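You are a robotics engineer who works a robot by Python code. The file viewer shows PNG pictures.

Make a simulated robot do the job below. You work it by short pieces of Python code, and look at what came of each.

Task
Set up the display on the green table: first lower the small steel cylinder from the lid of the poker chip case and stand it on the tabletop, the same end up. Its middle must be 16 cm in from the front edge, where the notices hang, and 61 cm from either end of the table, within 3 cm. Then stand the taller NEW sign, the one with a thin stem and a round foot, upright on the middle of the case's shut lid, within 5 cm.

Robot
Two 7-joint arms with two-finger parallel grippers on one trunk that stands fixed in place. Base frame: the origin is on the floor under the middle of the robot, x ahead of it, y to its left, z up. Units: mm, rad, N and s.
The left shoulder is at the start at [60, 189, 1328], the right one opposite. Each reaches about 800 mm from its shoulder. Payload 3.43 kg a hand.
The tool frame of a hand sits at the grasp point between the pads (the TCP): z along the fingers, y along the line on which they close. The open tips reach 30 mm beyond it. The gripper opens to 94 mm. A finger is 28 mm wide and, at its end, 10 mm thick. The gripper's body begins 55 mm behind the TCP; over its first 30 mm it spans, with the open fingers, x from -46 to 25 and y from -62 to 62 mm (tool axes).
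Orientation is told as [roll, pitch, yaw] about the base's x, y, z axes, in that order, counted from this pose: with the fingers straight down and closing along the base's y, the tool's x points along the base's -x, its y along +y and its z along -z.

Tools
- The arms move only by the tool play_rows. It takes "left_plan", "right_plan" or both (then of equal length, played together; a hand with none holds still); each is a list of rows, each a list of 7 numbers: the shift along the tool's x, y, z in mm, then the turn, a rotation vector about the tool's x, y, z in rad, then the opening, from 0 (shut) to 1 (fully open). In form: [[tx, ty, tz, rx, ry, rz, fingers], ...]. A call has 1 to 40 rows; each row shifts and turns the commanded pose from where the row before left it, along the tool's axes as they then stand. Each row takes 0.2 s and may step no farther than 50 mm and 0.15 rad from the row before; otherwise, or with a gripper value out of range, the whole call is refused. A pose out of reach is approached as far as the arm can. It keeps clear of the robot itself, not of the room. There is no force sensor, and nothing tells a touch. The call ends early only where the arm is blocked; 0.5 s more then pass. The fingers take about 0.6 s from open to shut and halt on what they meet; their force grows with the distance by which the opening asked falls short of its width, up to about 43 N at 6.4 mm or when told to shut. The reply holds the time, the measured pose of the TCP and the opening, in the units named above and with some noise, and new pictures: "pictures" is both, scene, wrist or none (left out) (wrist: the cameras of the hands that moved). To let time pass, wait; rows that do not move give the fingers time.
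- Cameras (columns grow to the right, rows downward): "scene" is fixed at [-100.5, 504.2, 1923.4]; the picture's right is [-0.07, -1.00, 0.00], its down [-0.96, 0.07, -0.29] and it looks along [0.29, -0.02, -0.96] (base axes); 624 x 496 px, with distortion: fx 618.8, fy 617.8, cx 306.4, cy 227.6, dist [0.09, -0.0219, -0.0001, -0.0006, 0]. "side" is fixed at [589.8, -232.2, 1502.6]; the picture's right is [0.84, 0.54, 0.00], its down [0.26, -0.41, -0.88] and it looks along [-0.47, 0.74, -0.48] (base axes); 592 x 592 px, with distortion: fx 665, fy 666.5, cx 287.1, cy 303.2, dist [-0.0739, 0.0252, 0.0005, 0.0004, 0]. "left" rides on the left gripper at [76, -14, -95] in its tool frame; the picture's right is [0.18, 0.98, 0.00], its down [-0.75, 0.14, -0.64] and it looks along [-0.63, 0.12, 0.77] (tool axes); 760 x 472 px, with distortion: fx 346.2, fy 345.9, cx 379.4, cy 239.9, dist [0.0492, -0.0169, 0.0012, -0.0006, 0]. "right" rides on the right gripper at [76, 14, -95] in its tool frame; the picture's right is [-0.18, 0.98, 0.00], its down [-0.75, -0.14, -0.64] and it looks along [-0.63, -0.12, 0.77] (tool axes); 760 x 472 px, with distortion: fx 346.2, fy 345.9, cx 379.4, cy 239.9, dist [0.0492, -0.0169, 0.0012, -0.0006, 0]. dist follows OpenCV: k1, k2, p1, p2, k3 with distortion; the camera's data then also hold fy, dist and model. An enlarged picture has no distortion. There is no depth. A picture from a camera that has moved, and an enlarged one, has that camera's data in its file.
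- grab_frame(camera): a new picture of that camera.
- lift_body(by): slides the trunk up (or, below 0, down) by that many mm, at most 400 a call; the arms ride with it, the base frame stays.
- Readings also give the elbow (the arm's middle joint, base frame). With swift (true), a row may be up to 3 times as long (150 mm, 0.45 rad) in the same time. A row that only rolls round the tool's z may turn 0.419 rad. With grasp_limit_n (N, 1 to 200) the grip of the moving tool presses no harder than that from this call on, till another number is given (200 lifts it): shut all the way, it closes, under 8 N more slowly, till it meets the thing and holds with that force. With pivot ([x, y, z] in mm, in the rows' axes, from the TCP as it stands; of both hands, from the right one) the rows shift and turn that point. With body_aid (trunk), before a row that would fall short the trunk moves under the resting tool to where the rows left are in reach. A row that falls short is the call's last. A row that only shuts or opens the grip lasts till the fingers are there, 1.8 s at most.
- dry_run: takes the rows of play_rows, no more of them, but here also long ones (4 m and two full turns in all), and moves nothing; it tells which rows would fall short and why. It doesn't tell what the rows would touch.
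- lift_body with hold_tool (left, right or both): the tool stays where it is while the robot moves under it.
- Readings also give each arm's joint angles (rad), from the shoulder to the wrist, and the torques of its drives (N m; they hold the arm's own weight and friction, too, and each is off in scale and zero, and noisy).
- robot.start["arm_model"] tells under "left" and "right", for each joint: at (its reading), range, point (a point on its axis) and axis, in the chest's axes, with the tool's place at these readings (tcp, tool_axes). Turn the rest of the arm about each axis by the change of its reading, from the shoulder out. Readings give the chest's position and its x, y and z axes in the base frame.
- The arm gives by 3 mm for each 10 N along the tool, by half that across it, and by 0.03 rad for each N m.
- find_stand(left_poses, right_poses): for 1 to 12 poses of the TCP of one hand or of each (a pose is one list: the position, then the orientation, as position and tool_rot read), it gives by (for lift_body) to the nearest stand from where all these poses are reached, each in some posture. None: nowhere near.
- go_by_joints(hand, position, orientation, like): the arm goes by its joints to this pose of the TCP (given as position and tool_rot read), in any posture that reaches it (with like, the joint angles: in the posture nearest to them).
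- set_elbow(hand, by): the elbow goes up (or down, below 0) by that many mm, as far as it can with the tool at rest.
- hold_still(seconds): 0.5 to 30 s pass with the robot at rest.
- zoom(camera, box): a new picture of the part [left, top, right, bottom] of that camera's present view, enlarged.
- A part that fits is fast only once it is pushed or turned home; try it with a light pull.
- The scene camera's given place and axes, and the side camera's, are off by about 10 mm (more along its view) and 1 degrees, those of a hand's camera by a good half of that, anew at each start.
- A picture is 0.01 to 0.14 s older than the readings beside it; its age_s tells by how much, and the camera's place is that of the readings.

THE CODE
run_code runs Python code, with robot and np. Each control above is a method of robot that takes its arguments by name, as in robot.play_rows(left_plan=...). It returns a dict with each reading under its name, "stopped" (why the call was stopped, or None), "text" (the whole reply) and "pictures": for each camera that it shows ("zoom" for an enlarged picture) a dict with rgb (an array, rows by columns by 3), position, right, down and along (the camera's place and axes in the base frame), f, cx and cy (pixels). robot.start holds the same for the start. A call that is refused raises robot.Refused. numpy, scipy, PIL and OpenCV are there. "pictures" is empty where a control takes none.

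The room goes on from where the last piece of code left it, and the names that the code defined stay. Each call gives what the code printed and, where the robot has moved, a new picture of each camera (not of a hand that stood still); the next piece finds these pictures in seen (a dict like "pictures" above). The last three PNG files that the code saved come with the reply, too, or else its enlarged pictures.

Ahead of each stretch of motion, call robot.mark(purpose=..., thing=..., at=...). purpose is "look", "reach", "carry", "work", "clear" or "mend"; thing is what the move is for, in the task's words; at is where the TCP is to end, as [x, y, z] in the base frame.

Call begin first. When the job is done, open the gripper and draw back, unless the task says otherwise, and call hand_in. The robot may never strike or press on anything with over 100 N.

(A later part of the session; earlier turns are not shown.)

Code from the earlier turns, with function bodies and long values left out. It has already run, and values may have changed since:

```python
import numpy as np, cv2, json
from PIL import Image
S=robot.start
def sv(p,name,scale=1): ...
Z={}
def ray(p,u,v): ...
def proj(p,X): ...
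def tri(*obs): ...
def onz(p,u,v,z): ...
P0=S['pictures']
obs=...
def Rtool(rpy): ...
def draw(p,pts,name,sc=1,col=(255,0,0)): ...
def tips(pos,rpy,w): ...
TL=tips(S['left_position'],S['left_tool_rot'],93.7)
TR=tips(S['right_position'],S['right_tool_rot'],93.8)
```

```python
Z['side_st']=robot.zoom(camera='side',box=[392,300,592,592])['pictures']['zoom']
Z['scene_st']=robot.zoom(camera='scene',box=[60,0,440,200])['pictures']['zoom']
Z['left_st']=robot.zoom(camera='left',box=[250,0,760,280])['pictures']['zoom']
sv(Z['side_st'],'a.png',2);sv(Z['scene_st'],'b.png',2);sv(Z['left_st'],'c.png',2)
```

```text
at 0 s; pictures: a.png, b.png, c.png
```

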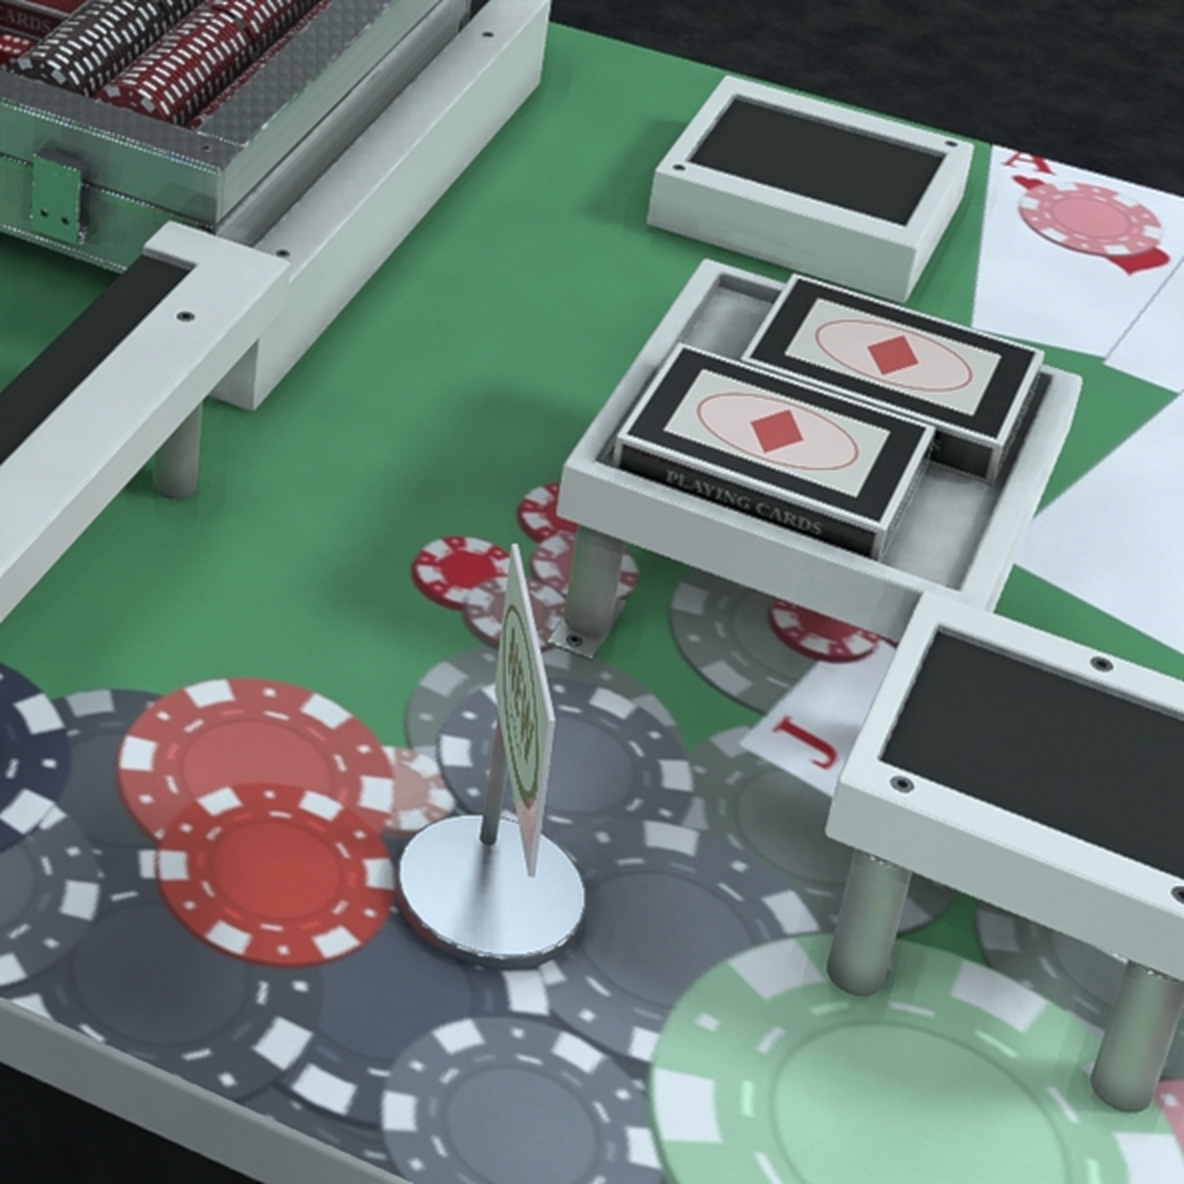

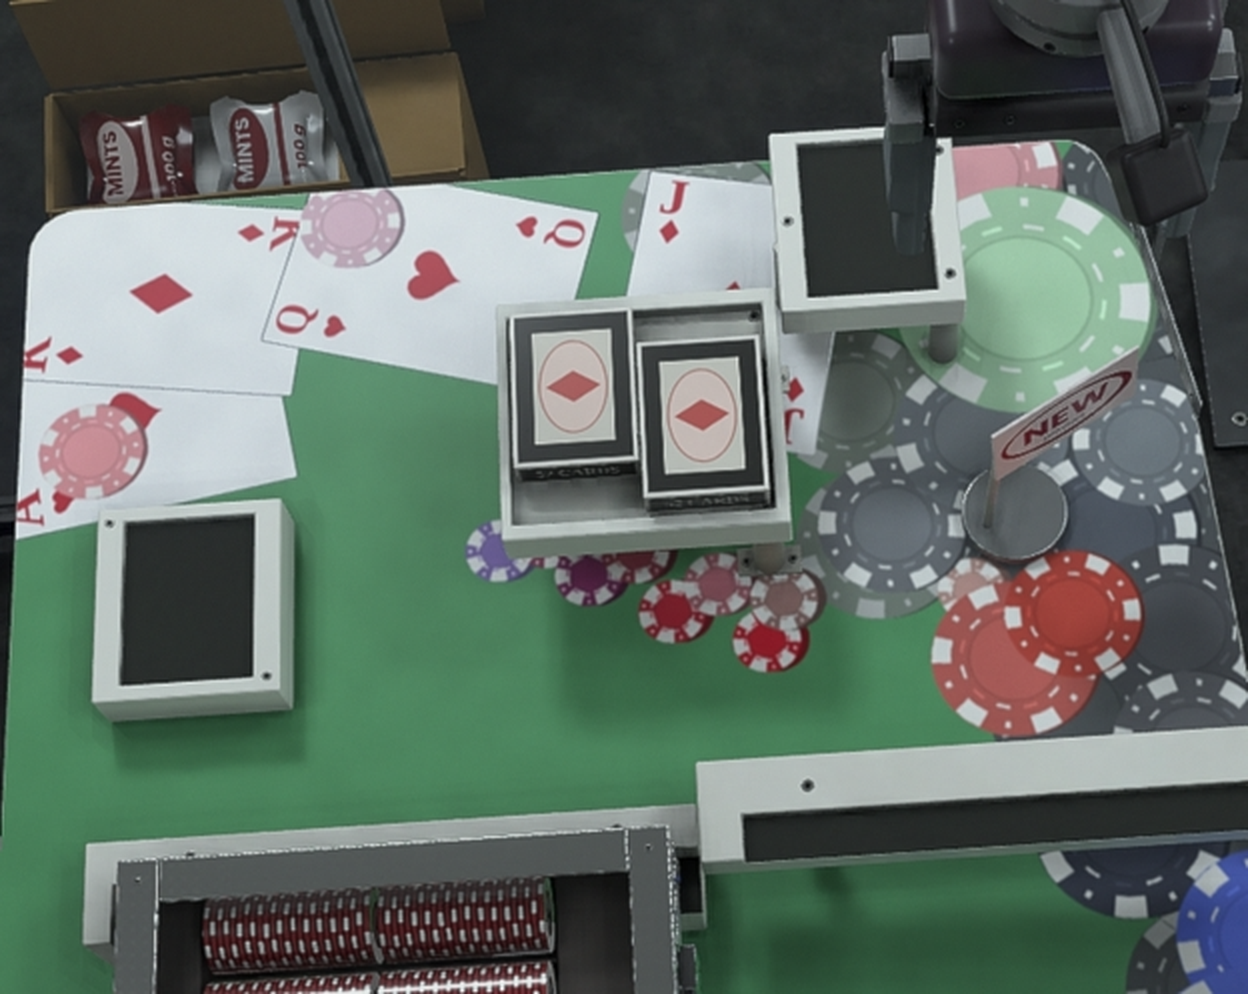

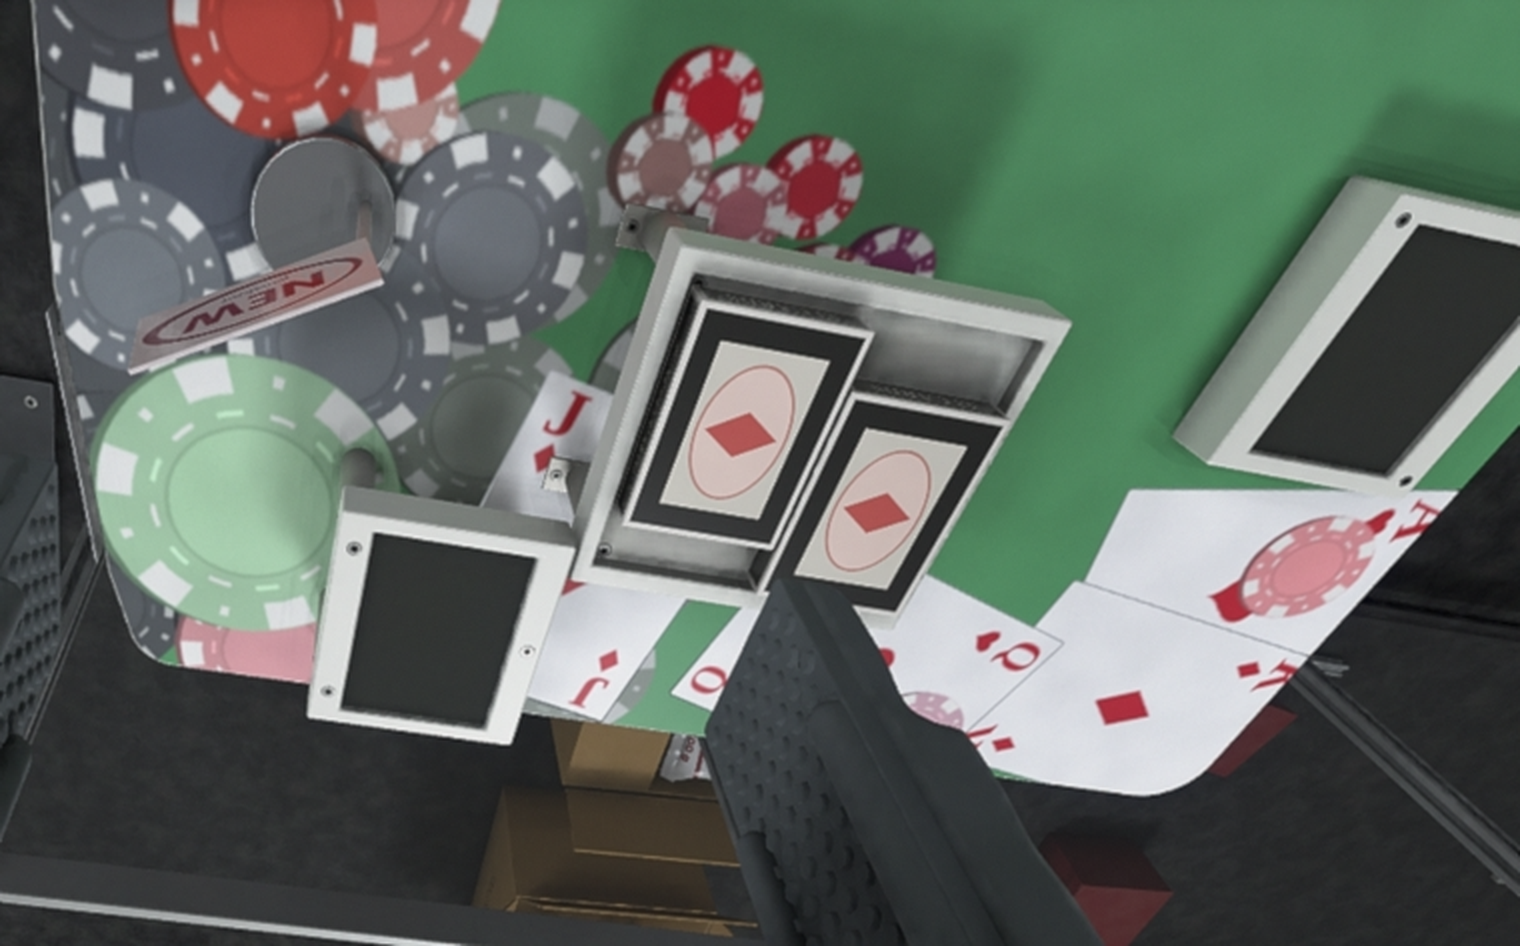

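```python
from scipy.optimize import least_squares
from scipy.spatial.transform import Rotation as Ro
for k in P0: Z[k+'_0']=P0[k]
def h(u,v): return ((u+.5)/2-.5,(v+.5)/2-.5)
def o2(n,u,v): return (n,)+h(u,v)
obs.update({
'dia1':[o2('side_st',777,431),o2('scene_st',701,414),o2('left_st',741,434)],
'dia2':[o2('side_st',893,355),o2('scene_st',573,386),o2('left_st',876,513)],
'scrA':[o2('side_st',902,784),o2('scene_st',950,273),o2('left_st',353,548)],
'scrB':[o2('side_st',1102,664),o2('scene_st',788,221),o2('left_st',527,651)],
'scrC':[o2('side_st',679,167),o2('scene_st',266,676),o2('left_st',1403,219)],
'scrD':[o2('side_st',951,143),o2('scene_st',109,523),o2('left_st',1406,481)],
'scrE':[o2('side_st',574,639),o2('scene_st',794,559),o2('left_st',632,226),('right_sign',685,33)],
'scrF':[o2('left_st',556,474),('right_sign',557,350),o2('scene_st',786,377)],
'T_redchip':[o2('side_st',463,569),o2('scene_st',767,640),o2('left_st',716,99)],
'T_pinkchip':[o2('side_st',1090,217),o2('scene_st',91,451),o2('left_st',1312,567)],
'T_Kdia':[o2('scene_st',161,293),o2('left_st',1122,708)],
'T_Jcorner':[o2('side_st',740,749),o2('left_st',549,371),('right_sign',551,231)],
'T_Acorner':[o2('side_st',972,328),o2('scene_st',297,475),o2('left_st',1130,490)],
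'T_Qcorner':[o2('scene_st',261,340),o2('left_st',1064,642)],
'T_Qcorner2':[o2('scene_st',599,212),o2('left_st',671,694)],
'rail1':[o2('side_case',746,666),o2('scene_st',807,785)],
'rail2':[o2('side_case',407,1020),o2('scene_0',886,377)],
'lidr_fr':[o2('side_case',766,499),o2('scene_caseT',1021,310)],
'lidr_bn':[o2('side_case',422,119),o2('scene_caseB',184,728)],
'lid_fr':[o2('side_case',779,521),o2('scene_caseT',1054,275)],
'lid_bn':[o2('side_case',417,107),o2('scene_caseB',146,772)],
'sup1':[o2('side_case',842,604),o2('scene_caseT',968,275)],
'sup2':[o2('side_case',1044,388),o2('scene_caseT',263,322)],
})
known=[(o2('side_lg',559,733),TL[5]),(o2('side_lg',789,784),TL[4]),(o2('side_lg',193,1059),TL[3]),(o2('side_lg',445,1125),TL[2]),
(o2('side_rg',884,673),TR[5]),(o2('side_rg',1044,730),TR[4]),(o2('side_rg',247,1059),TR[3]),(o2('side_rg',414,1137),TR[2]),(o2('side_rg',485,1095),TR[0])]
cams=['scene','side','left','right']
def corr(p,c):
    # c: translation (camera axes) mm, rotation (camera axes) rad
    q=dict(p);M=np.stack([p['right'],p['down'],p['along']],1).astype(float)
    U,_,Vt=np.linalg.svd(M);M=U@Vt
    q['position']=np.array(p['position'])+M@c[:3]
    M2=M@Ro.from_rotvec(c[3:6]).as_matrix()
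    q['right'],q['down'],q['along']=M2.T
    return q
def camof(n): return n.split('_')[0]
def BA(obs,known,verbose=True):
    names=list(obs)
    X0=np.array([tri(*[(Z[a],u,v) for a,u,v in obs[k]])[0] for k in names])
    def res(x,detail=False):
        C={c:x[6*i:6*i+6]*[1,1,1,1e-3,1e-3,1e-3] for i,c in enumerate(cams)}
        zt=x[24];X=x[25:].reshape(-1,3);r=[];cache={};det={}
        def g(n):
            if n not in cache: cache[n]=corr(Z[n],C[camof(n)])
            return cache[n]
        def e(n,u,v,Xp):
            p=g(n);d=Xp-p['position'];zz=d@p['along']
            uv=rays[(n,u,v)]
            return np.array([d@p['right']/zz-uv[0],d@p['down']/zz-uv[1]])*zz
        for k,Xp in zip(names,X):
            for n,u,v in obs[k]:
                ee=e(n,u,v,Xp);r+=list(ee/0.7);det[(k,n)]=ee.round(1)
            if k.startswith('T_'): r.append((Xp[2]-zt)/0.3)
        for (n,u,v),Xp in known:
            ee=e(n,u,v,Xp);r+=list(ee/1.2);det[(tuple(Xp.round()),n)]=ee.round(1)
        for c in cams:
            s=[8,8,12,.012,.012,.012] if c in('scene','side') else [4,4,6,.007,.007,.007]
            r+=list(C[c]/s)
        if detail: return C,zt,dict(zip(names,X)),det
        return np.array(r)
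    rays={}
    for n,u,v in [o for k in obs for o in obs[k]]+[k[0] for k in known]:
        p=Z[n];o,d=ray(p,u,v);M=np.stack([p['right'],p['down'],p['along']],1);c=np.linalg.solve(M,d);rays[(n,u,v)]=c[:2]/c[2]
    s=least_squares(res,np.r_[np.zeros(24),868,X0.ravel()],loss='soft_l1',f_scale=2)
    C,zt,X,det=res(s.x,True)
    if verbose:
        for c in C: print(c,C[c][:3].round(1),np.degrees(C[c][3:]).round(2))
        print('zt',zt)
        for k in X: print(k,X[k].round(1))
        print([(k,v) for k,v in det.items() if np.abs(v).max()>1.2])
    return C,zt,X
C,zt,X=BA(obs,known)
Z['scene_lg']=robot.zoom(camera='scene',box=[310,0,450,50])['pictures']['zoom']
draw(corr(Z['scene_lg'],C['scene']),TL,'a.png',2)
```

```text
scene [-3.9  1.5  7.3] [-0.26 -0.86 -0.46]
side [-0.2 -5.3 -2. ] [ 0.04  0.35 -0.72]
left [-2.6 -4.2  0.3] [-0.11 -0.02  0.11]
right [-3.6 -1.   1.1] [0.44 0.09 0.04]
zt 860.8815019465152
stem_base [414.4 388.1 866.6]
card_top_stemside [407.  394.7 982.1]
card_top_far [446.9 318.2 992.9]
card_bot_far [449.5 311.9 939.9]
card_bot_stem [409.8 388.6 928.9]
foot_c [421.5 372.2 866.1]
cyl_top [  50.7  753.9 1017.5]
sticker [ 48.  697.6 957.5]
dia1 [448.6 542.3 947.7]
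dia2 [470.2 609.4 947.7]
scrA [528.5 404.  942. ]
scrB [567.1 490.  941.9]
scrC [339.9 786.  889.6]
scrD [436.3 873.9 890.4]
scrE [402.8 497.8 863.8]
scrF [515.3 496.4 867. ]
T_redchip [354.  515.5 860.9]
T_pinkchip [497.4 897.1 860.9]
T_Kdia [599.3 859.2 860.9]
T_Jcorner [468.9 481.5 860.8]
T_Acorner [474.6 777.9 860.9]
T_Qcorner [563.6 799.7 860.9]
T_Qcorner2 [636.6 600.8 860.9]
rail1 [241.3 499.2 940.1]
rail2 [242.5 271.9 940.5]
lidr_fr [207.1 578.5 961.6]
lidr_bn [-127.9  827.3  956.8]
lid_fr [217.9 568.5 960.1]
lid_bn [-138.6  837.5  957.5]
sup1 [235.7 598.2 910.7]
sup2 [234.6 817.7 910.2]
[(('card_bot_far', 'scene_sign'), array([-0.6, -1.7])), (('foot_c', 'left_sign'), array([0.1, 2.1])), (('T_redchip', 'scene_st'), array([0.2, 1.3]))]
at 0 s; pictures: a.png
```

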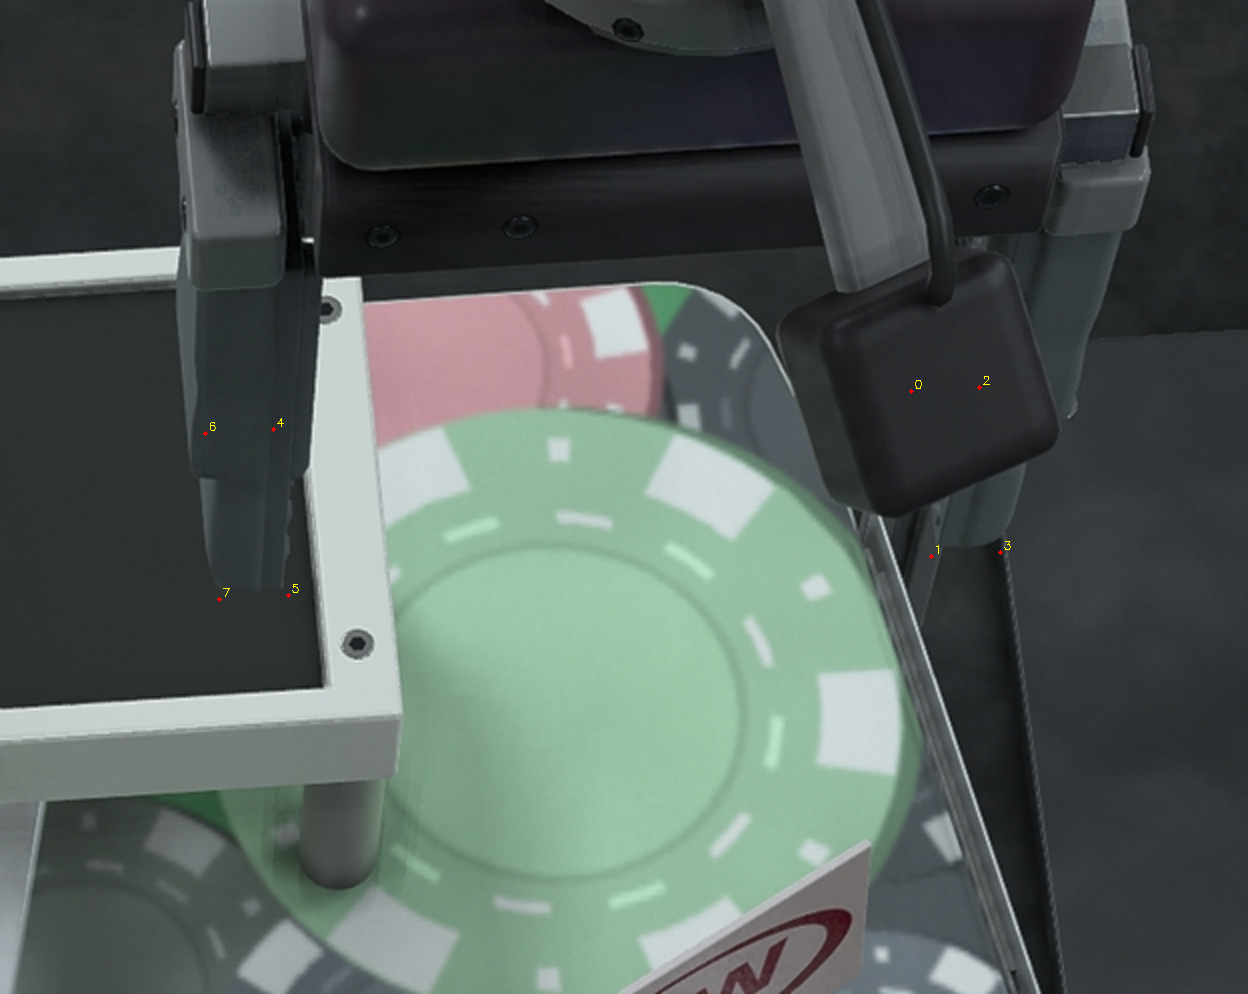

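```python
known+= [(o2('scene_lg',285,591),TL[5]),(o2('scene_lg',214,595),TL[7]),(o2('scene_lg',1004,544),TL[3])]
Z['scene_front']=robot.zoom(camera='scene',box=[260,170,520,496])['pictures']['zoom']
Z['side_front']=robot.zoom(camera='side',box=[0,320,290,592])['pictures']['zoom']
Z['side_end']=robot.zoom(camera='side',box=[110,210,260,330])['pictures']['zoom']
sv(Z['scene_front'],'a.png',2);sv(Z['side_front'],'b.png',2);sv(Z['side_end'],'c.png',2)
```

```text
at 0 s; pictures: a.png, b.png, c.png
```

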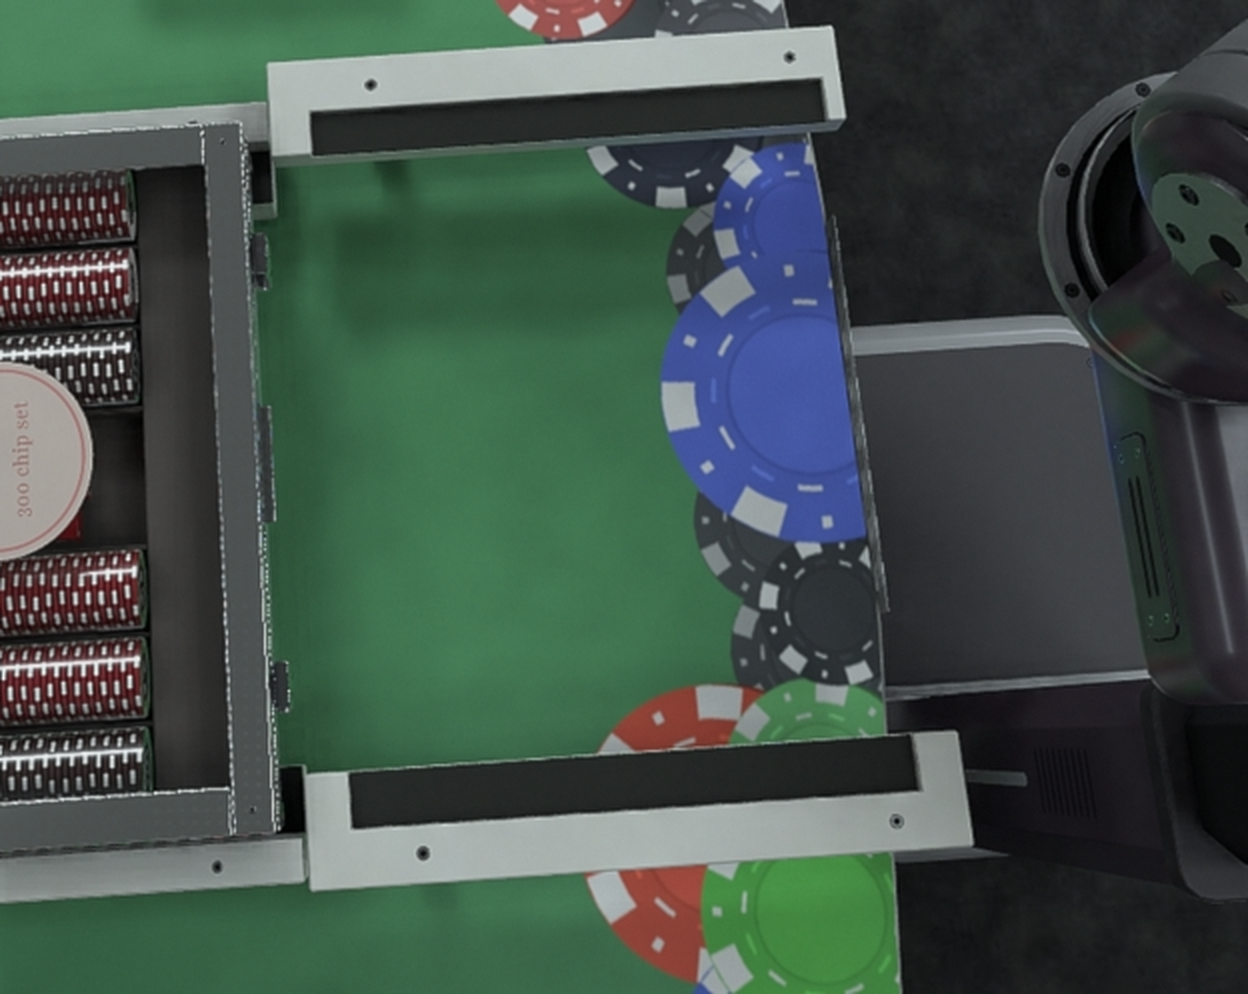

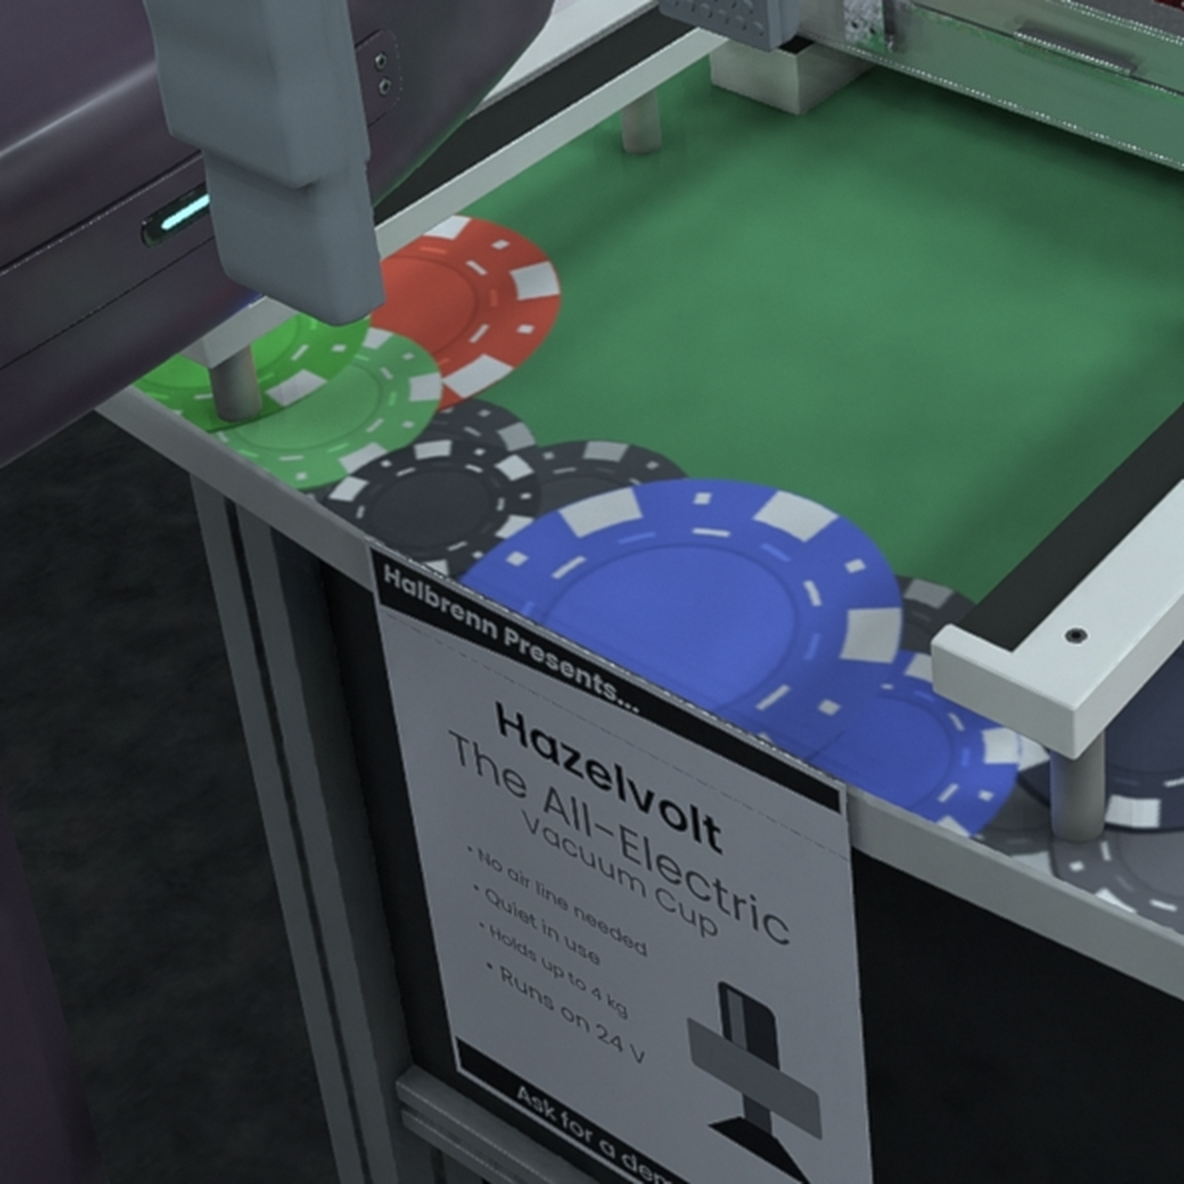

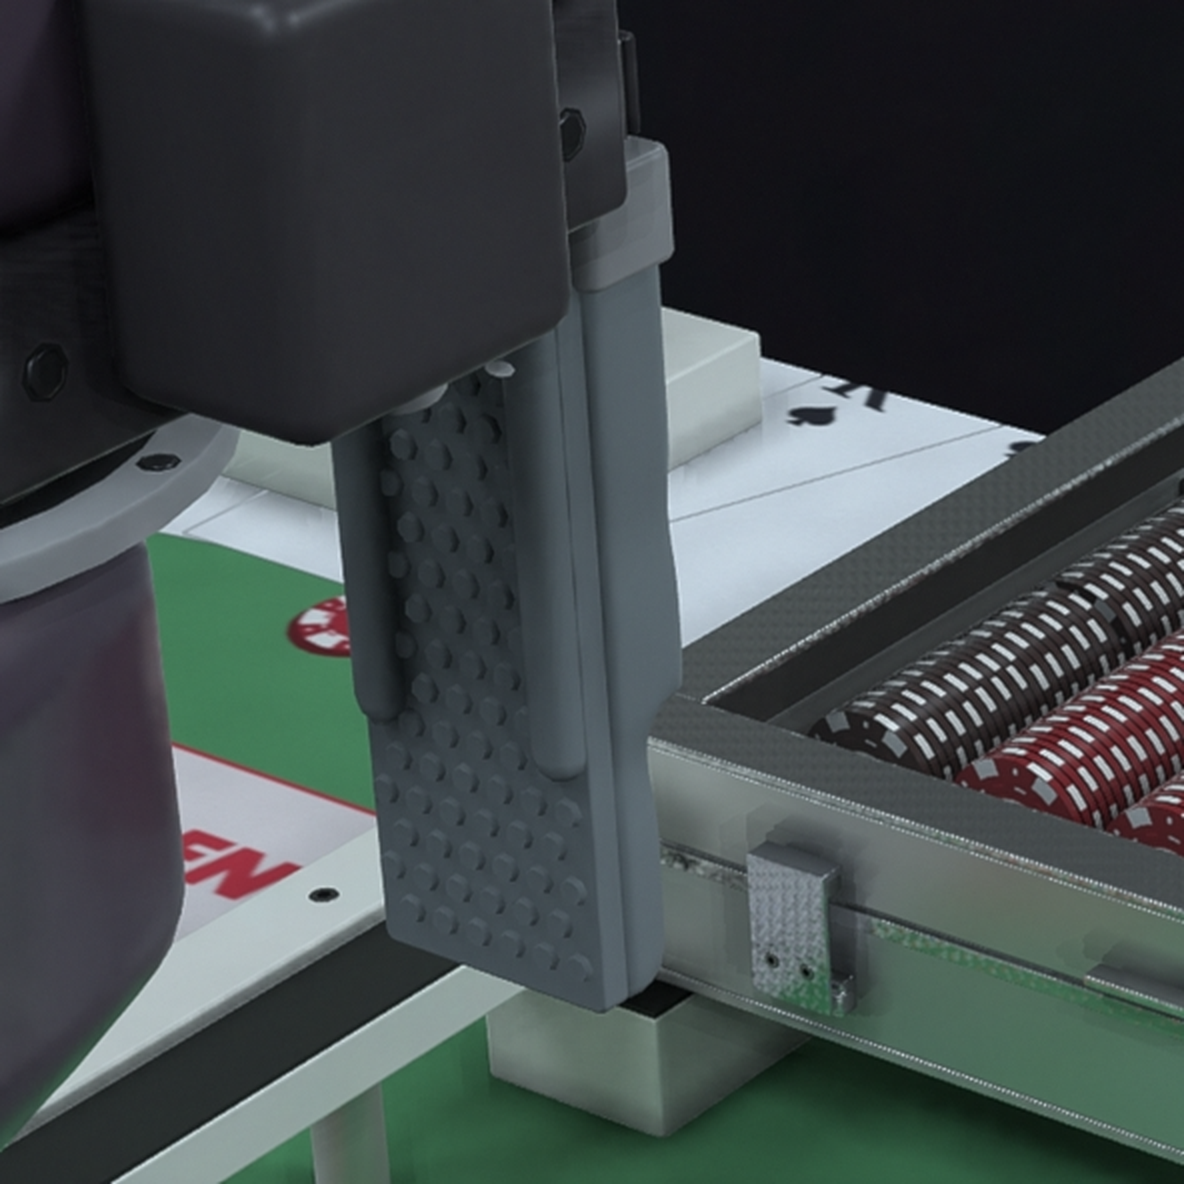

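```python
obs.update({
'T_b1':[o2('side_front',828,708),o2('scene_front',789,270)],
'T_b2':[o2('side_front',855,565),o2('scene_front',690,341)],
'T_b3':[o2('side_front',702,498),o2('scene_front',707,467)],
'T_b4':[o2('side_front',517,559),o2('scene_front',827,521)],
'T_r1':[o2('side_front',526,329),o2('scene_front',658,718)],
'T_r2':[o2('side_front',500,244),o2('scene_front',658,944)],
'rail3':[o2('side_end',323,894),o2('scene_front',423,853)],
'rail2':[o2('side_case',407,1020),o2('scene_front',790,57)],
})
del obs['T_r2']
C,zt,X=BA(obs,known)
def G(n): return corr(Z[n],C[camof(n)])
def oz(n,u,v,z,two=True):
    if two:u,v=h(u,v)
    return onz(G(n),u,v,z)
print('front edge')
for a in [('scene_front',784,5),('scene_front',810,140),('scene_front',884,680),('scene_front',901,990),('scene_st',1205,450),('scene_st',1246,660),('side_front',135,385),('side_front',1100,893),('left_st',45,150)]: print(oz(*a,zt))
print('far end')
for a in [('scene_st',100,209),('scene_st',500,181),('scene_st',1040,141),('left_st',200,666),('left_st',650,727),('left_st',1100,790)]: print(oz(*a,zt))
print('back edge')
for a in [('scene_st',25,300),('scene_st',5,750),('side_end',900,397),('scene_0',90,940),('left_st',1400,553)]: print(oz(*a,zt))
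print('lid')
zl=X['sticker'][2]
L=[oz(*a,zl+1.5) for a in [('scene_caseT',1054,275),('scene_caseT',143,333),('scene_caseB',146,772),('scene_caseB',1125,708)]];print(L,np.mean(L,0))
print('cyl')
print(oz('scene_cyl',95,222,X['cyl_top'][2],False),oz('scene_cyl',213,218,X['cyl_top'][2],False),oz('scene_cyl',157,161,X['cyl_top'][2],False),oz('scene_cyl',152,279,X['cyl_top'][2],False))
print(oz('side_cyl',320,314,zl,False),oz('side_cyl',264,311,zl,False),oz('side_cyl',375,317,zl,False))
print('foot')
print(oz('scene_sign',180,319,X['foot_c'][2],False),oz('scene_sign',338,319,X['foot_c'][2],False))
```

```text
scene [-3.6  0.8  8.9] [-0.32 -0.86 -0.43]
side [ 0.5 -4.1 -2.1] [ 0.17  0.28 -0.57]
left [-2.7 -4.6  0.3] [-0.03 -0.01  0.14]
right [-3.8 -1.4  1.1] [0.52 0.09 0.06]
zt 861.2170453130481
stem_base [413.3 388.  866.7]
card_top_stemside [406.2 394.6 982. ]
card_top_far [446.1 318.1 992.6]
card_bot_far [448.5 311.9 939.7]
card_bot_stem [408.9 388.5 928.9]
foot_c [420.5 372.1 866.1]
cyl_top [  50.5  752.9 1019.2]
sticker [ 47.7 696.8 959.3]
dia1 [447.6 542.  947.8]
dia2 [469.3 608.9 947.7]
scrA [527.6 403.8 941.6]
scrB [566.2 489.7 941.5]
scrC [339.  785.  890.4]
scrD [435.3 872.8 890.9]
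scrE [401.7 497.5 864.1]
scrF [514.1 496.1 867.1]
T_redchip [353.  515.2 861.3]
T_pinkchip [496.3 896.  861.2]
T_Kdia [597.9 858.1 861.2]
T_Jcorner [467.7 481.1 861.2]
T_Acorner [473.5 777.1 861.2]
T_Qcorner [562.3 798.8 861.2]
T_Qcorner2 [635.  600.1 861.2]
rail1 [240.5 498.9 940.9]
rail2 [241.6 271.4 941.3]
lidr_fr [206.4 578.1 962.5]
lidr_bn [-127.7  825.9  959.6]
lid_fr [217.2 568.2 961. ]
lid_bn [-138.2  836.   960.3]
sup1 [234.9 597.7 911.6]
sup2 [233.9 816.6 911.5]
T_b1 [142.2 268.2 861.2]
T_b2 [105.2 328.6 861.3]
T_b3 [ 34.5 326.7 861.2]
T_b4 [  1.3 264.8 861.2]
T_r1 [-95.8 367.2 861.2]
rail3 [-151.7  497.1  940.3]
[(('card_bot_far', 'scene_sign'), array([-0.6, -1.7])), (('foot_c', 'left_sign'), array([0.1, 2. ])), (('T_redchip', 'scene_st'), array([0.2, 1.4]))]
front edge
[302.3 251.6 861.2]
[218.4 246.8 861.2]
[-83.9 245.3 861.2]
[-236.4  257.5  861.2]
[454.9 260.2 861.2]
[325.4 252.5 861.2]
[-196.6  256.   861.2]
[262.8 252.3 861.2]
[418.3 259.4 861.2]
far end
[657.2 896.3 861.2]
[660.1 658.  861.2]
[665.6 334.8 861.2]
[664.2 337.5 861.2]
[660.9 597.2 861.2]
[658.8 884.6 861.2]
back edge
[598.3 938.1 861.2]
[316.9 935.7 861.2]
[-324.4  930.3  861.2]
[-156.2  933.2  861.2]
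[480.3 934.7 861.2]
lid
[array([217.2, 568.1, 960.8]), array([216.5, 836.8, 960.8]), array([-138.3,  835.8,  960.8]), array([-137.7,  565. ,  960.8])] [ 39.425 701.425 960.8  ]
cyl
[  50.8  770.  1019.2] [  49.8  735.6 1019.2] [  67.6  752.2 1019.2] [  33.1  753.1 1019.2]
[ 50.3 754.5 959.3] [ 34.4 746.5 959.3] [ 65.9 762.4 959.3]
foot
[423.7 401.4 866.1] [419.8 342.7 866.1]
at 0 s; pictures: none, as the robot has not moved
```

```python
from scipy.interpolate import BSpline
def Ryaw(a): return Rtool([0,0,a])
def bez(ctrl,n=400):
    ctrl=np.array(ctrl,float);k=min(3,len(ctrl)-1)
    t=np.r_[np.zeros(k),np.linspace(0,1,len(ctrl)-k+1),np.ones(k)]
    return BSpline(t,ctrl,k)(np.linspace(0,1,n))
def sm(x): x=np.clip(x,0,1);return x*x*(3-2*x)
def plan(p0,R0,ctrl,R1,g0,g1,vmax=44,acc=14,dec=8,rspan=(0,0.8),gspan=(0,0.7)):
    P=bez([p0]+list(ctrl));s=np.r_[0,np.cumsum(np.linalg.norm(np.diff(P,axis=0),axis=1))];Ltot=s[-1]
    ss=np.linspace(0,Ltot,2001);mid=(ss[1:]+ss[:-1])/2
    v=np.minimum(vmax,np.minimum(np.sqrt(2*acc*mid),np.sqrt(2*dec*(Ltot-mid))))
    t=np.r_[0,np.cumsum(np.diff(ss)/v)];n=int(np.ceil(t[-1]))
    sk=np.interp(np.linspace(0,t[-1],n+1),t,ss)
    pts=np.stack([np.interp(sk,s,P[:,i]) for i in range(3)],1)
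    rv=Ro.from_matrix(R0.T@R1).as_rotvec();f=sk/Ltot
    Rs=[R0@Ro.from_rotvec(rv*sm((a-rspan[0])/(rspan[1]-rspan[0]))).as_matrix() for a in f]
    rows=[]
    for i in range(n):
        g=g0+(g1-g0)*np.clip((f[i+1]-gspan[0])/(gspan[1]-gspan[0]),0,1)
        rows.append([float(x) for x in np.r_[Rs[i].T@(pts[i+1]-pts[i]),Ro.from_matrix(Rs[i].T@Rs[i+1]).as_rotvec(),g]])
    return rows,pts,Rs
cp=np.array(S['left_position'],float);cR=Rtool(S['left_tool_rot'])
CYL=np.array([50.4,753.2,1000.])
r1,pts,_=plan(cp,cR,[[230,570,1190],[50.4,753.2,1150],[50.4,753.2,1080],CYL],Ryaw(0),1,0.8)
print(len(r1));print(pts.round())
print(robot.dry_run(left_plan=r1)['text'])
TGT=np.array([52,405,901.])
r2,pts2,_=plan(CYL,Ryaw(0),[[50.4,753.2,1050],[51,700,1062],[52,520,1062],[52,405,1050],[52,405,980],TGT],Ryaw(0),0,0,vmax=36,acc=8,dec=6)
print(len(r2));print(pts2.round())
def coarse(p0,R0,wps,g=1):
    rows=[]
    for p,R in wps:
        p=np.array(p,float);rows.append([float(x) for x in np.r_[R0.T@(p-p0),Ro.from_matrix(R0.T@R).as_rotvec(),g]]);p0,R0=p,R
    return rows
ya=np.radians(-62.4)
rr=coarse(cp,cR,[([50,753,1100],Ryaw(0)),(CYL,Ryaw(0)),([50,753,1060],Ryaw(0)),([52,405,1060],Ryaw(0)),(TGT,Ryaw(0)),([52,405,1060],Ryaw(0)),([420,372,1060],Ryaw(ya)),([420,372,980],Ryaw(ya)),([420,372,1130],Ryaw(ya)),([40,701,1130],Ryaw(0)),([40,701,1080],Ryaw(0))])
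print(robot.dry_run(left_plan=rr)['text'])
```

```text
18
[[ 379.  395. 1239.]
 [ 374.  401. 1237.]
 [ 360.  417. 1233.]
 [ 338.  444. 1226.]
 [ 310.  476. 1217.]
 [ 281.  508. 1208.]
 [ 253.  540. 1199.]
 [ 224.  572. 1191.]
 [ 195.  603. 1182.]
 [ 166.  634. 1172.]
 [ 136.  665. 1162.]
 [ 107.  695. 1149.]
 [  80.  723. 1131.]
 [  59.  744. 1100.]
 [  52.  752. 1066.]
 [  51.  753. 1038.]
 [  50.  753. 1017.]
 [  50.  753. 1005.]
 [  50.  753. 1000.]]
left hand would fall short: row 13 (row 13: joint 6 at its end (1 is at the shoulder); short by 33.0 mm and 0.0 rad; another posture of the arm reaches the last pose; with body_aid the robot looks for a place from which the rows are in reach)
20
[[  50.  753. 1000.]
 [  50.  753. 1004.]
 [  50.  752. 1016.]
 [  50.  746. 1034.]
 [  51.  727. 1051.]
 [  51.  695. 1058.]
 [  51.  660. 1060.]
 [  51.  626. 1061.]
 [  52.  591. 1061.]
 [  52.  557. 1061.]
 [  52.  522. 1060.]
 [  52.  488. 1057.]
 [  52.  454. 1051.]
 [  52.  424. 1034.]
 [  52.  409. 1003.]
 [  52.  406.  973.]
 [  52.  405.  947.]
 [  52.  405.  927.]
 [  52.  405.  913.]
 [  52.  405.  904.]
 [  52.  405.  901.]]
left hand would fall short: row 1, 2, 3 (row 1: joint 6 at its end (1 is at the shoulder); short by 24.0 mm and 0.0 rad; another posture of the arm reaches the last pose; with body_aid the robot looks for a place from which the rows are in reach)
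at 0 s; pictures: scene, side
```

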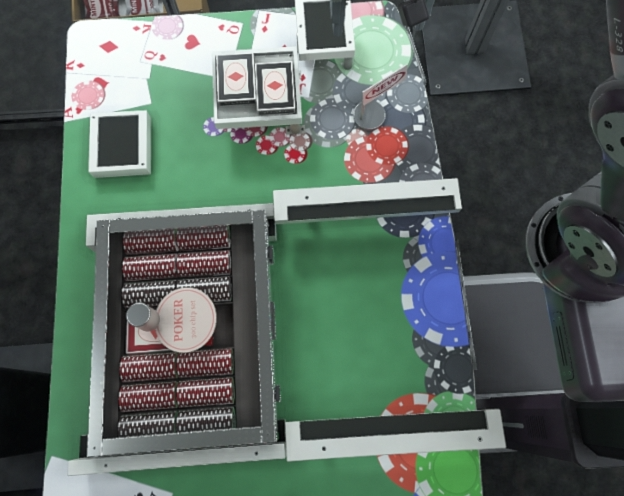

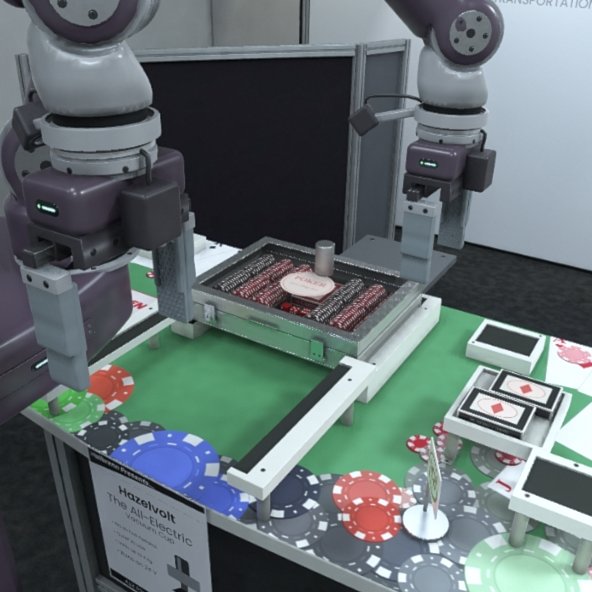

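```python
def Rl(lean,yaw=90): return Ro.from_euler('x',np.radians(lean)).as_matrix()@Ryaw(np.radians(yaw))
print(Rl(15).round(2))
for lean in (6,10,15,20):
    R=Rl(lean)
    rr=coarse(cp,cR,[([50,740,1100],R),(CYL,R),([50,753,1060],R),([52,405,1060],R),(TGT,R),([52,390,1040],R),([420,372,1060],Ryaw(ya)),([420,372,980],Ryaw(ya)),([420,372,1130],Ryaw(ya)),([40,701,1130],Ryaw(0)),([40,701,1080],Ryaw(0))])
    d=robot.dry_run(left_plan=rr);print(lean,d['text'])
print(d.keys())
```

```text
[[-0.   -1.    0.  ]
 [-0.97  0.    0.26]
 [-0.26  0.   -0.97]]
6 every row is in reach
10 left hand would fall short: row 4, 5, 6, 7 (row 4: joint 2 at its end (1 is at the shoulder); short by 11.0 mm and 0.0 rad; another posture of the arm reaches the last pose; with body_aid the robot looks for a place from which the rows are in reach)
15 left hand would fall short: row 4, 5, 6, 7 (row 4: joint 2 at its end (1 is at the shoulder); short by 56.0 mm and 0.0 rad; another posture of the arm reaches the last pose; with body_aid the robot looks for a place from which the rows are in reach)
20 left hand would fall short: row 4, 5, 6, 7, 8 (row 4: joint 2 at its end (1 is at the shoulder); short by 97.0 mm and 0.0 rad; another posture of the arm reaches the last pose; with body_aid the robot looks for a place from which the rows are in reach)
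dict_keys(['stopped', 'text', 'left hand would fall short', 'pictures'])
at 0 s; pictures: scene, side
```

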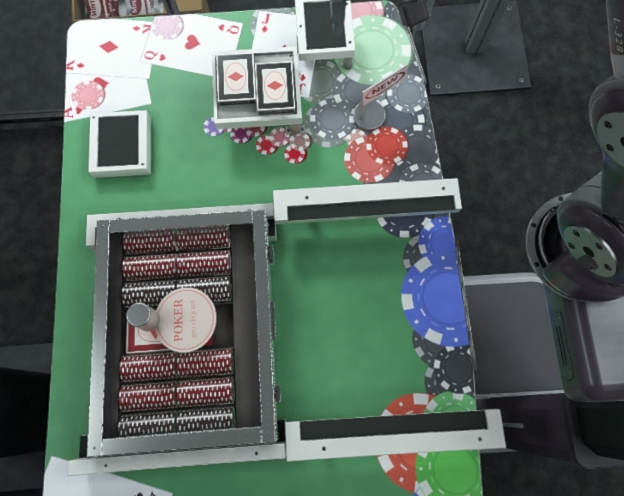

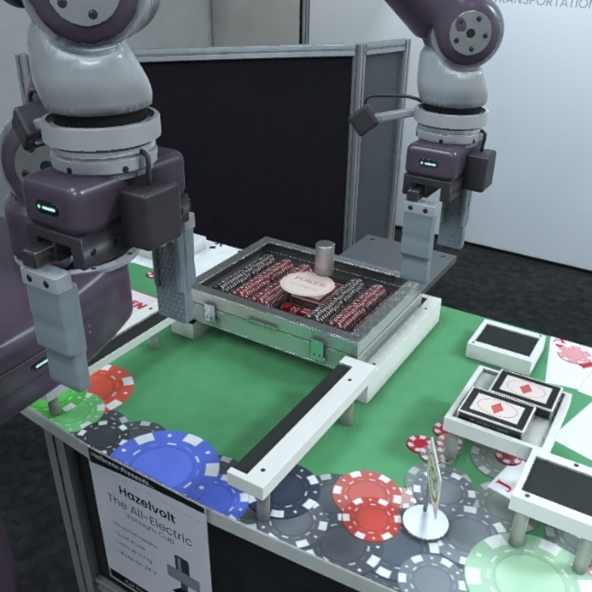

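```python
AM=S['arm_model']['left'];q0=np.array(AM['at']);lim=np.array(AM['range'])
CH=np.array(S['chest position']);CA=np.array(S['chest axes']).T
def fk(q,ch=None):
    R=np.eye(3);t=np.zeros(3);J=[]
    for i in range(7):
        a=np.array(AM['axis'][i]);p=np.array(AM['point'][i]);J.append(R@p+t)
        Ri=Ro.from_rotvec(a/np.linalg.norm(a)*(q[i]-q0[i])).as_matrix()
        t=t+R@(p-Ri@p);R=R@Ri
    ch=CH if ch is None else ch
    return ch+CA@(R@np.array(AM['tcp'])+t),CA@R@np.array(AM['tool_axes']).T,[ch+CA@j for j in J]
def best(p,R,qi):
    from scipy.optimize import minimize
    def eq(x):
        a,b,_=fk(x[:7]);return np.r_[(a-p)/300,Ro.from_matrix(R.T@b).as_rotvec()]
    s=minimize(lambda x:-x[7]+1e-2*x[4]**2,np.r_[qi,0],constraints=[{'type':'eq','fun':eq},{'type':'ineq','fun':lambda x:np.r_[x[:7]-lim[:,0]-x[7],lim[:,1]-x[:7]-x[7]]}],method='SLSQP',options={'maxiter':200})
    return s.x.round(2),s.success
for lean in (4,6,8):
    for p,qi in [([50,740,1100],[1.58,1,0,1.2,0,.8,0]),(CYL,[1.58,1.2,0,1,0,.8,0]),([52,405,1060],[1.6,0,.5,2.3,0,0,0]),([52,405,1000],[1.6,0,.5,2.3,0,0,0]),(TGT,[1.6,.5,.5,2,0,0,0])]:
        print(lean,p,best(np.array(p,float),Rl(lean),np.array(qi)))
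RC=Rl(7)
r1,pts,_=plan(cp,cR,[[230,570,1190],[50.4,738,1150],[50.4,744,1080],CYL],RC,1,0.8)
print(len(r1),np.abs(np.array(r1)).max(0))
r2,pts2,_=plan(CYL,RC,[[50.4,753.2,1040],[51,710,1045],[52,540,1040],[52,405,1020],[52,405,960],TGT],RC,0,0,vmax=36,acc=8,dec=6)
print(len(r2),pts2.round())
print(robot.dry_run(left_plan=r1+r2)['text'])
```

```text
4 [50, 740, 1100] (array([ 1.59,  1.21, -0.22,  1.23,  0.  ,  0.85, -0.02,  0.11]), True)
4 [  50.4  753.2 1000. ] (array([ 1.59,  1.49, -0.22,  0.99,  0.  ,  0.8 , -0.02,  0.16]), True)
4 [52, 405, 1060] (array([ 1.61, -0.07,  1.14,  1.99,  0.2 ,  0.01, -0.23,  0.24]), True)
4 [52, 405, 1000] (array([ 1.61, -0.11,  1.55,  1.62,  0.19,  0.01, -0.23,  0.11]), True)
4 [ 52. 405. 901.] (array([ 1.61,  0.16,  1.95,  0.95,  0.2 ,  0.01, -0.24, -0.29]), True)
6 [50, 740, 1100] (array([ 1.59,  1.18, -0.22,  1.29,  0.  ,  0.78, -0.02,  0.18]), True)
6 [  50.4  753.2 1000. ] (array([ 1.59,  1.46, -0.22,  1.06,  0.  ,  0.72, -0.02,  0.24]), True)
6 [52, 405, 1060] (array([ 1.61, -0.18,  1.26,  1.95,  0.24,  0.02, -0.28,  0.13]), True)
6 [52, 405, 1000] (array([ 1.61, -0.22,  1.66,  1.58,  0.24,  0.02, -0.28, -0.  ]), True)
6 [ 52. 405. 901.] (array([ 1.61,  0.08,  2.07,  0.87,  0.25,  0.02, -0.29, -0.41]), True)
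8 [50, 740, 1100] (array([ 1.59,  1.16, -0.21,  1.33,  0.  ,  0.72, -0.02,  0.24]), True)
8 [  50.4  753.2 1000. ] (array([ 1.59,  1.41, -0.15,  1.09,  0.  ,  0.65, -0.02,  0.31]), True)
8 [52, 405, 1060] (array([ 1.61, -0.29,  1.36,  1.91,  0.29,  0.02, -0.33,  0.02]), True)
8 [52, 405, 1000] (array([ 1.61, -0.33,  1.77,  1.55,  0.29,  0.02, -0.33, -0.11]), True)
8 [ 52. 405. 901.] (array([ 1.61,  0.  ,  2.18,  0.8 ,  0.3 ,  0.02, -0.34, -0.52]), True)
18 [2.55444985e+01 4.22096044e+01 3.46596842e+01 1.29391267e-02
 1.33622588e-02 2.11552851e-01 9.96316848e-01]
19 [[  50.  753. 1000.]
 [  50.  753. 1004.]
 [  50.  752. 1016.]
 [  51.  743. 1032.]
 [  51.  719. 1042.]
 [  51.  686. 1043.]
 [  51.  652. 1043.]
 [  52.  617. 1042.]
 [  52.  583. 1040.]
 [  52.  549. 1038.]
 [  52.  514. 1034.]
 [  52.  480. 1029.]
 [  52.  447. 1020.]
 [  52.  419. 1000.]
 [  52.  408.  972.]
 [  52.  406.  947.]
 [  52.  405.  927.]
 [  52.  405.  913.]
 [  52.  405.  904.]
 [  52.  405.  901.]]
every row is in reach
at 0 s; pictures: scene, side
```

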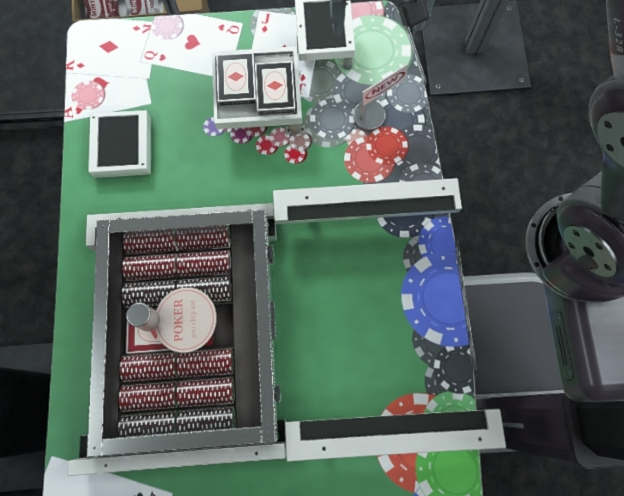

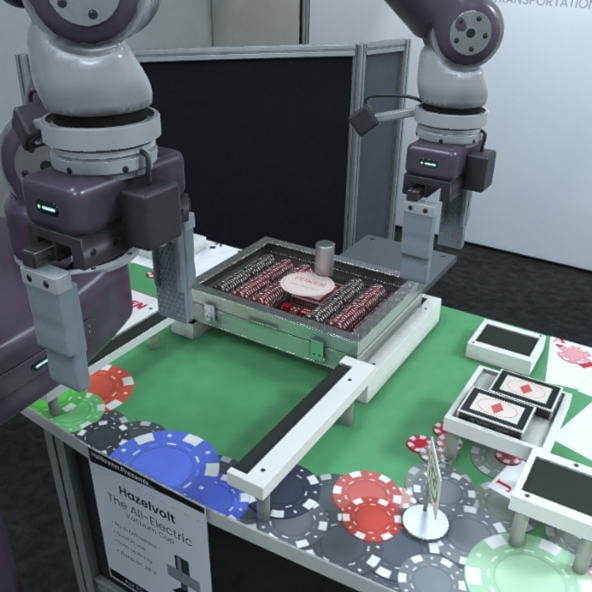

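```python
def trap(x,a=0.2):
    x=np.clip(x,0,1);v=1/(1-a)
    return np.where(x<a,v*x*x/(2*a),np.where(x>1-a,1-v*(1-x)**2/(2*a),v*(x-a/2)))
def plan(p0,R0,ctrl,R1,g0,g1,vmax=44,acc=14,dec=8,rspan=(0,0.75),gspan=(0,0.7)):
    P=bez([p0]+list(ctrl));s=np.r_[0,np.cumsum(np.linalg.norm(np.diff(P,axis=0),axis=1))];Ltot=s[-1]
    ss=np.linspace(0,Ltot,2001);mid=(ss[1:]+ss[:-1])/2
    v=np.minimum(vmax,np.minimum(np.sqrt(2*acc*mid),np.sqrt(2*dec*(Ltot-mid))))
    t=np.r_[0,np.cumsum(np.diff(ss)/v)];n=int(np.ceil(t[-1]))
    rv=Ro.from_matrix(R0.T@R1).as_rotvec()
    n=max(n,int(np.ceil(np.linalg.norm(rv)*1.25/0.147/(rspan[1]-rspan[0]))))
    sk=np.interp(np.linspace(0,t[-1],n+1),t,ss)
    pts=np.stack([np.interp(sk,s,P[:,i]) for i in range(3)],1)
    f=np.linspace(0,1,n+1)
    Rs=[R0@Ro.from_rotvec(rv*trap((a-rspan[0])/(rspan[1]-rspan[0]))).as_matrix() for a in f]
    rows=[]
    for i in range(n):
        g=g0+(g1-g0)*np.clip((f[i+1]-gspan[0])/(gspan[1]-gspan[0]),0,1)
        rows.append([float(x) for x in np.r_[Rs[i].T@(pts[i+1]-pts[i]),Ro.from_matrix(Rs[i].T@Rs[i+1]).as_rotvec(),g]])
    return rows,pts,Rs
RC=Ro.from_euler('z',np.radians(1.4)).as_matrix()@Rl(6)
CYL=np.array([50.4,753.2,1002.])
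r1,pts,_=plan(cp,cR,[[230,570,1190],[50.4,738,1150],[50.4,745,1080],CYL],RC,1,0.8,rspan=(0,0.72))
r2,pts2,_=plan(CYL,RC,[[50.4,753.2,1042],[51,710,1047],[52,540,1042],[52,405,1022],[52,405,962],TGT],RC,0,0,vmax=36,acc=8,dec=6)
d=robot.dry_run(left_plan=r1+r2);print(len(r1),d['text'])
def rep(r):
    print(r['stopped']);print(r['text'])
if 'every row' in d['text']:
    robot.mark(purpose='reach',thing='small steel cylinder',at=[float(x) for x in CYL])
    r=robot.play_rows(left_plan=r1);rep(r)
    cp,cR=CYL.copy(),RC.copy()
```

```text
19 every row is in reach
None
clock: 4.9
left_position: [49.7, 752.2, 1003.3]
left_tool_rot: [0.002, -0.107, 1.597]
left_gripper_width: 75.0
left_joint angles: [1.588, 1.309, 0.068, 0.93, -0.003, 0.726, 0.01]
left_joint torques: [-0.73, -13.99, -13.67, -3.39, -0.06, -0.04, 0.04]
left_elbow: [52.3, 506.9, 1366.1]
right_position: [283.4, 41.5, 1285.1]
right_tool_rot: [0.0, 0.002, 0.002]
right_gripper_width: 93.8
right_joint angles: [-0.792, 0.166, 0.002, 2.089, 0.003, 0.883, 0.789]
right_joint torques: [0.0, -7.99, -6.82, -4.61, -0.01, 0.05, 0.02]
right_elbow: [119.0, -126.9, 1636.6]
left joints allow a turn about the tool's z of: [2.967, -2.967]
trunk travel left (down, up): [-900.0, 90.0]
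chest position: [-1.2, 2.7, 1327.7]
chest axes: [[1.0, 0.0, 0.0], [0.0, 1.0, -0.0022], [0.0, 0.0022, 1.0]]
at 5 s; pictures: scene, left, side
```

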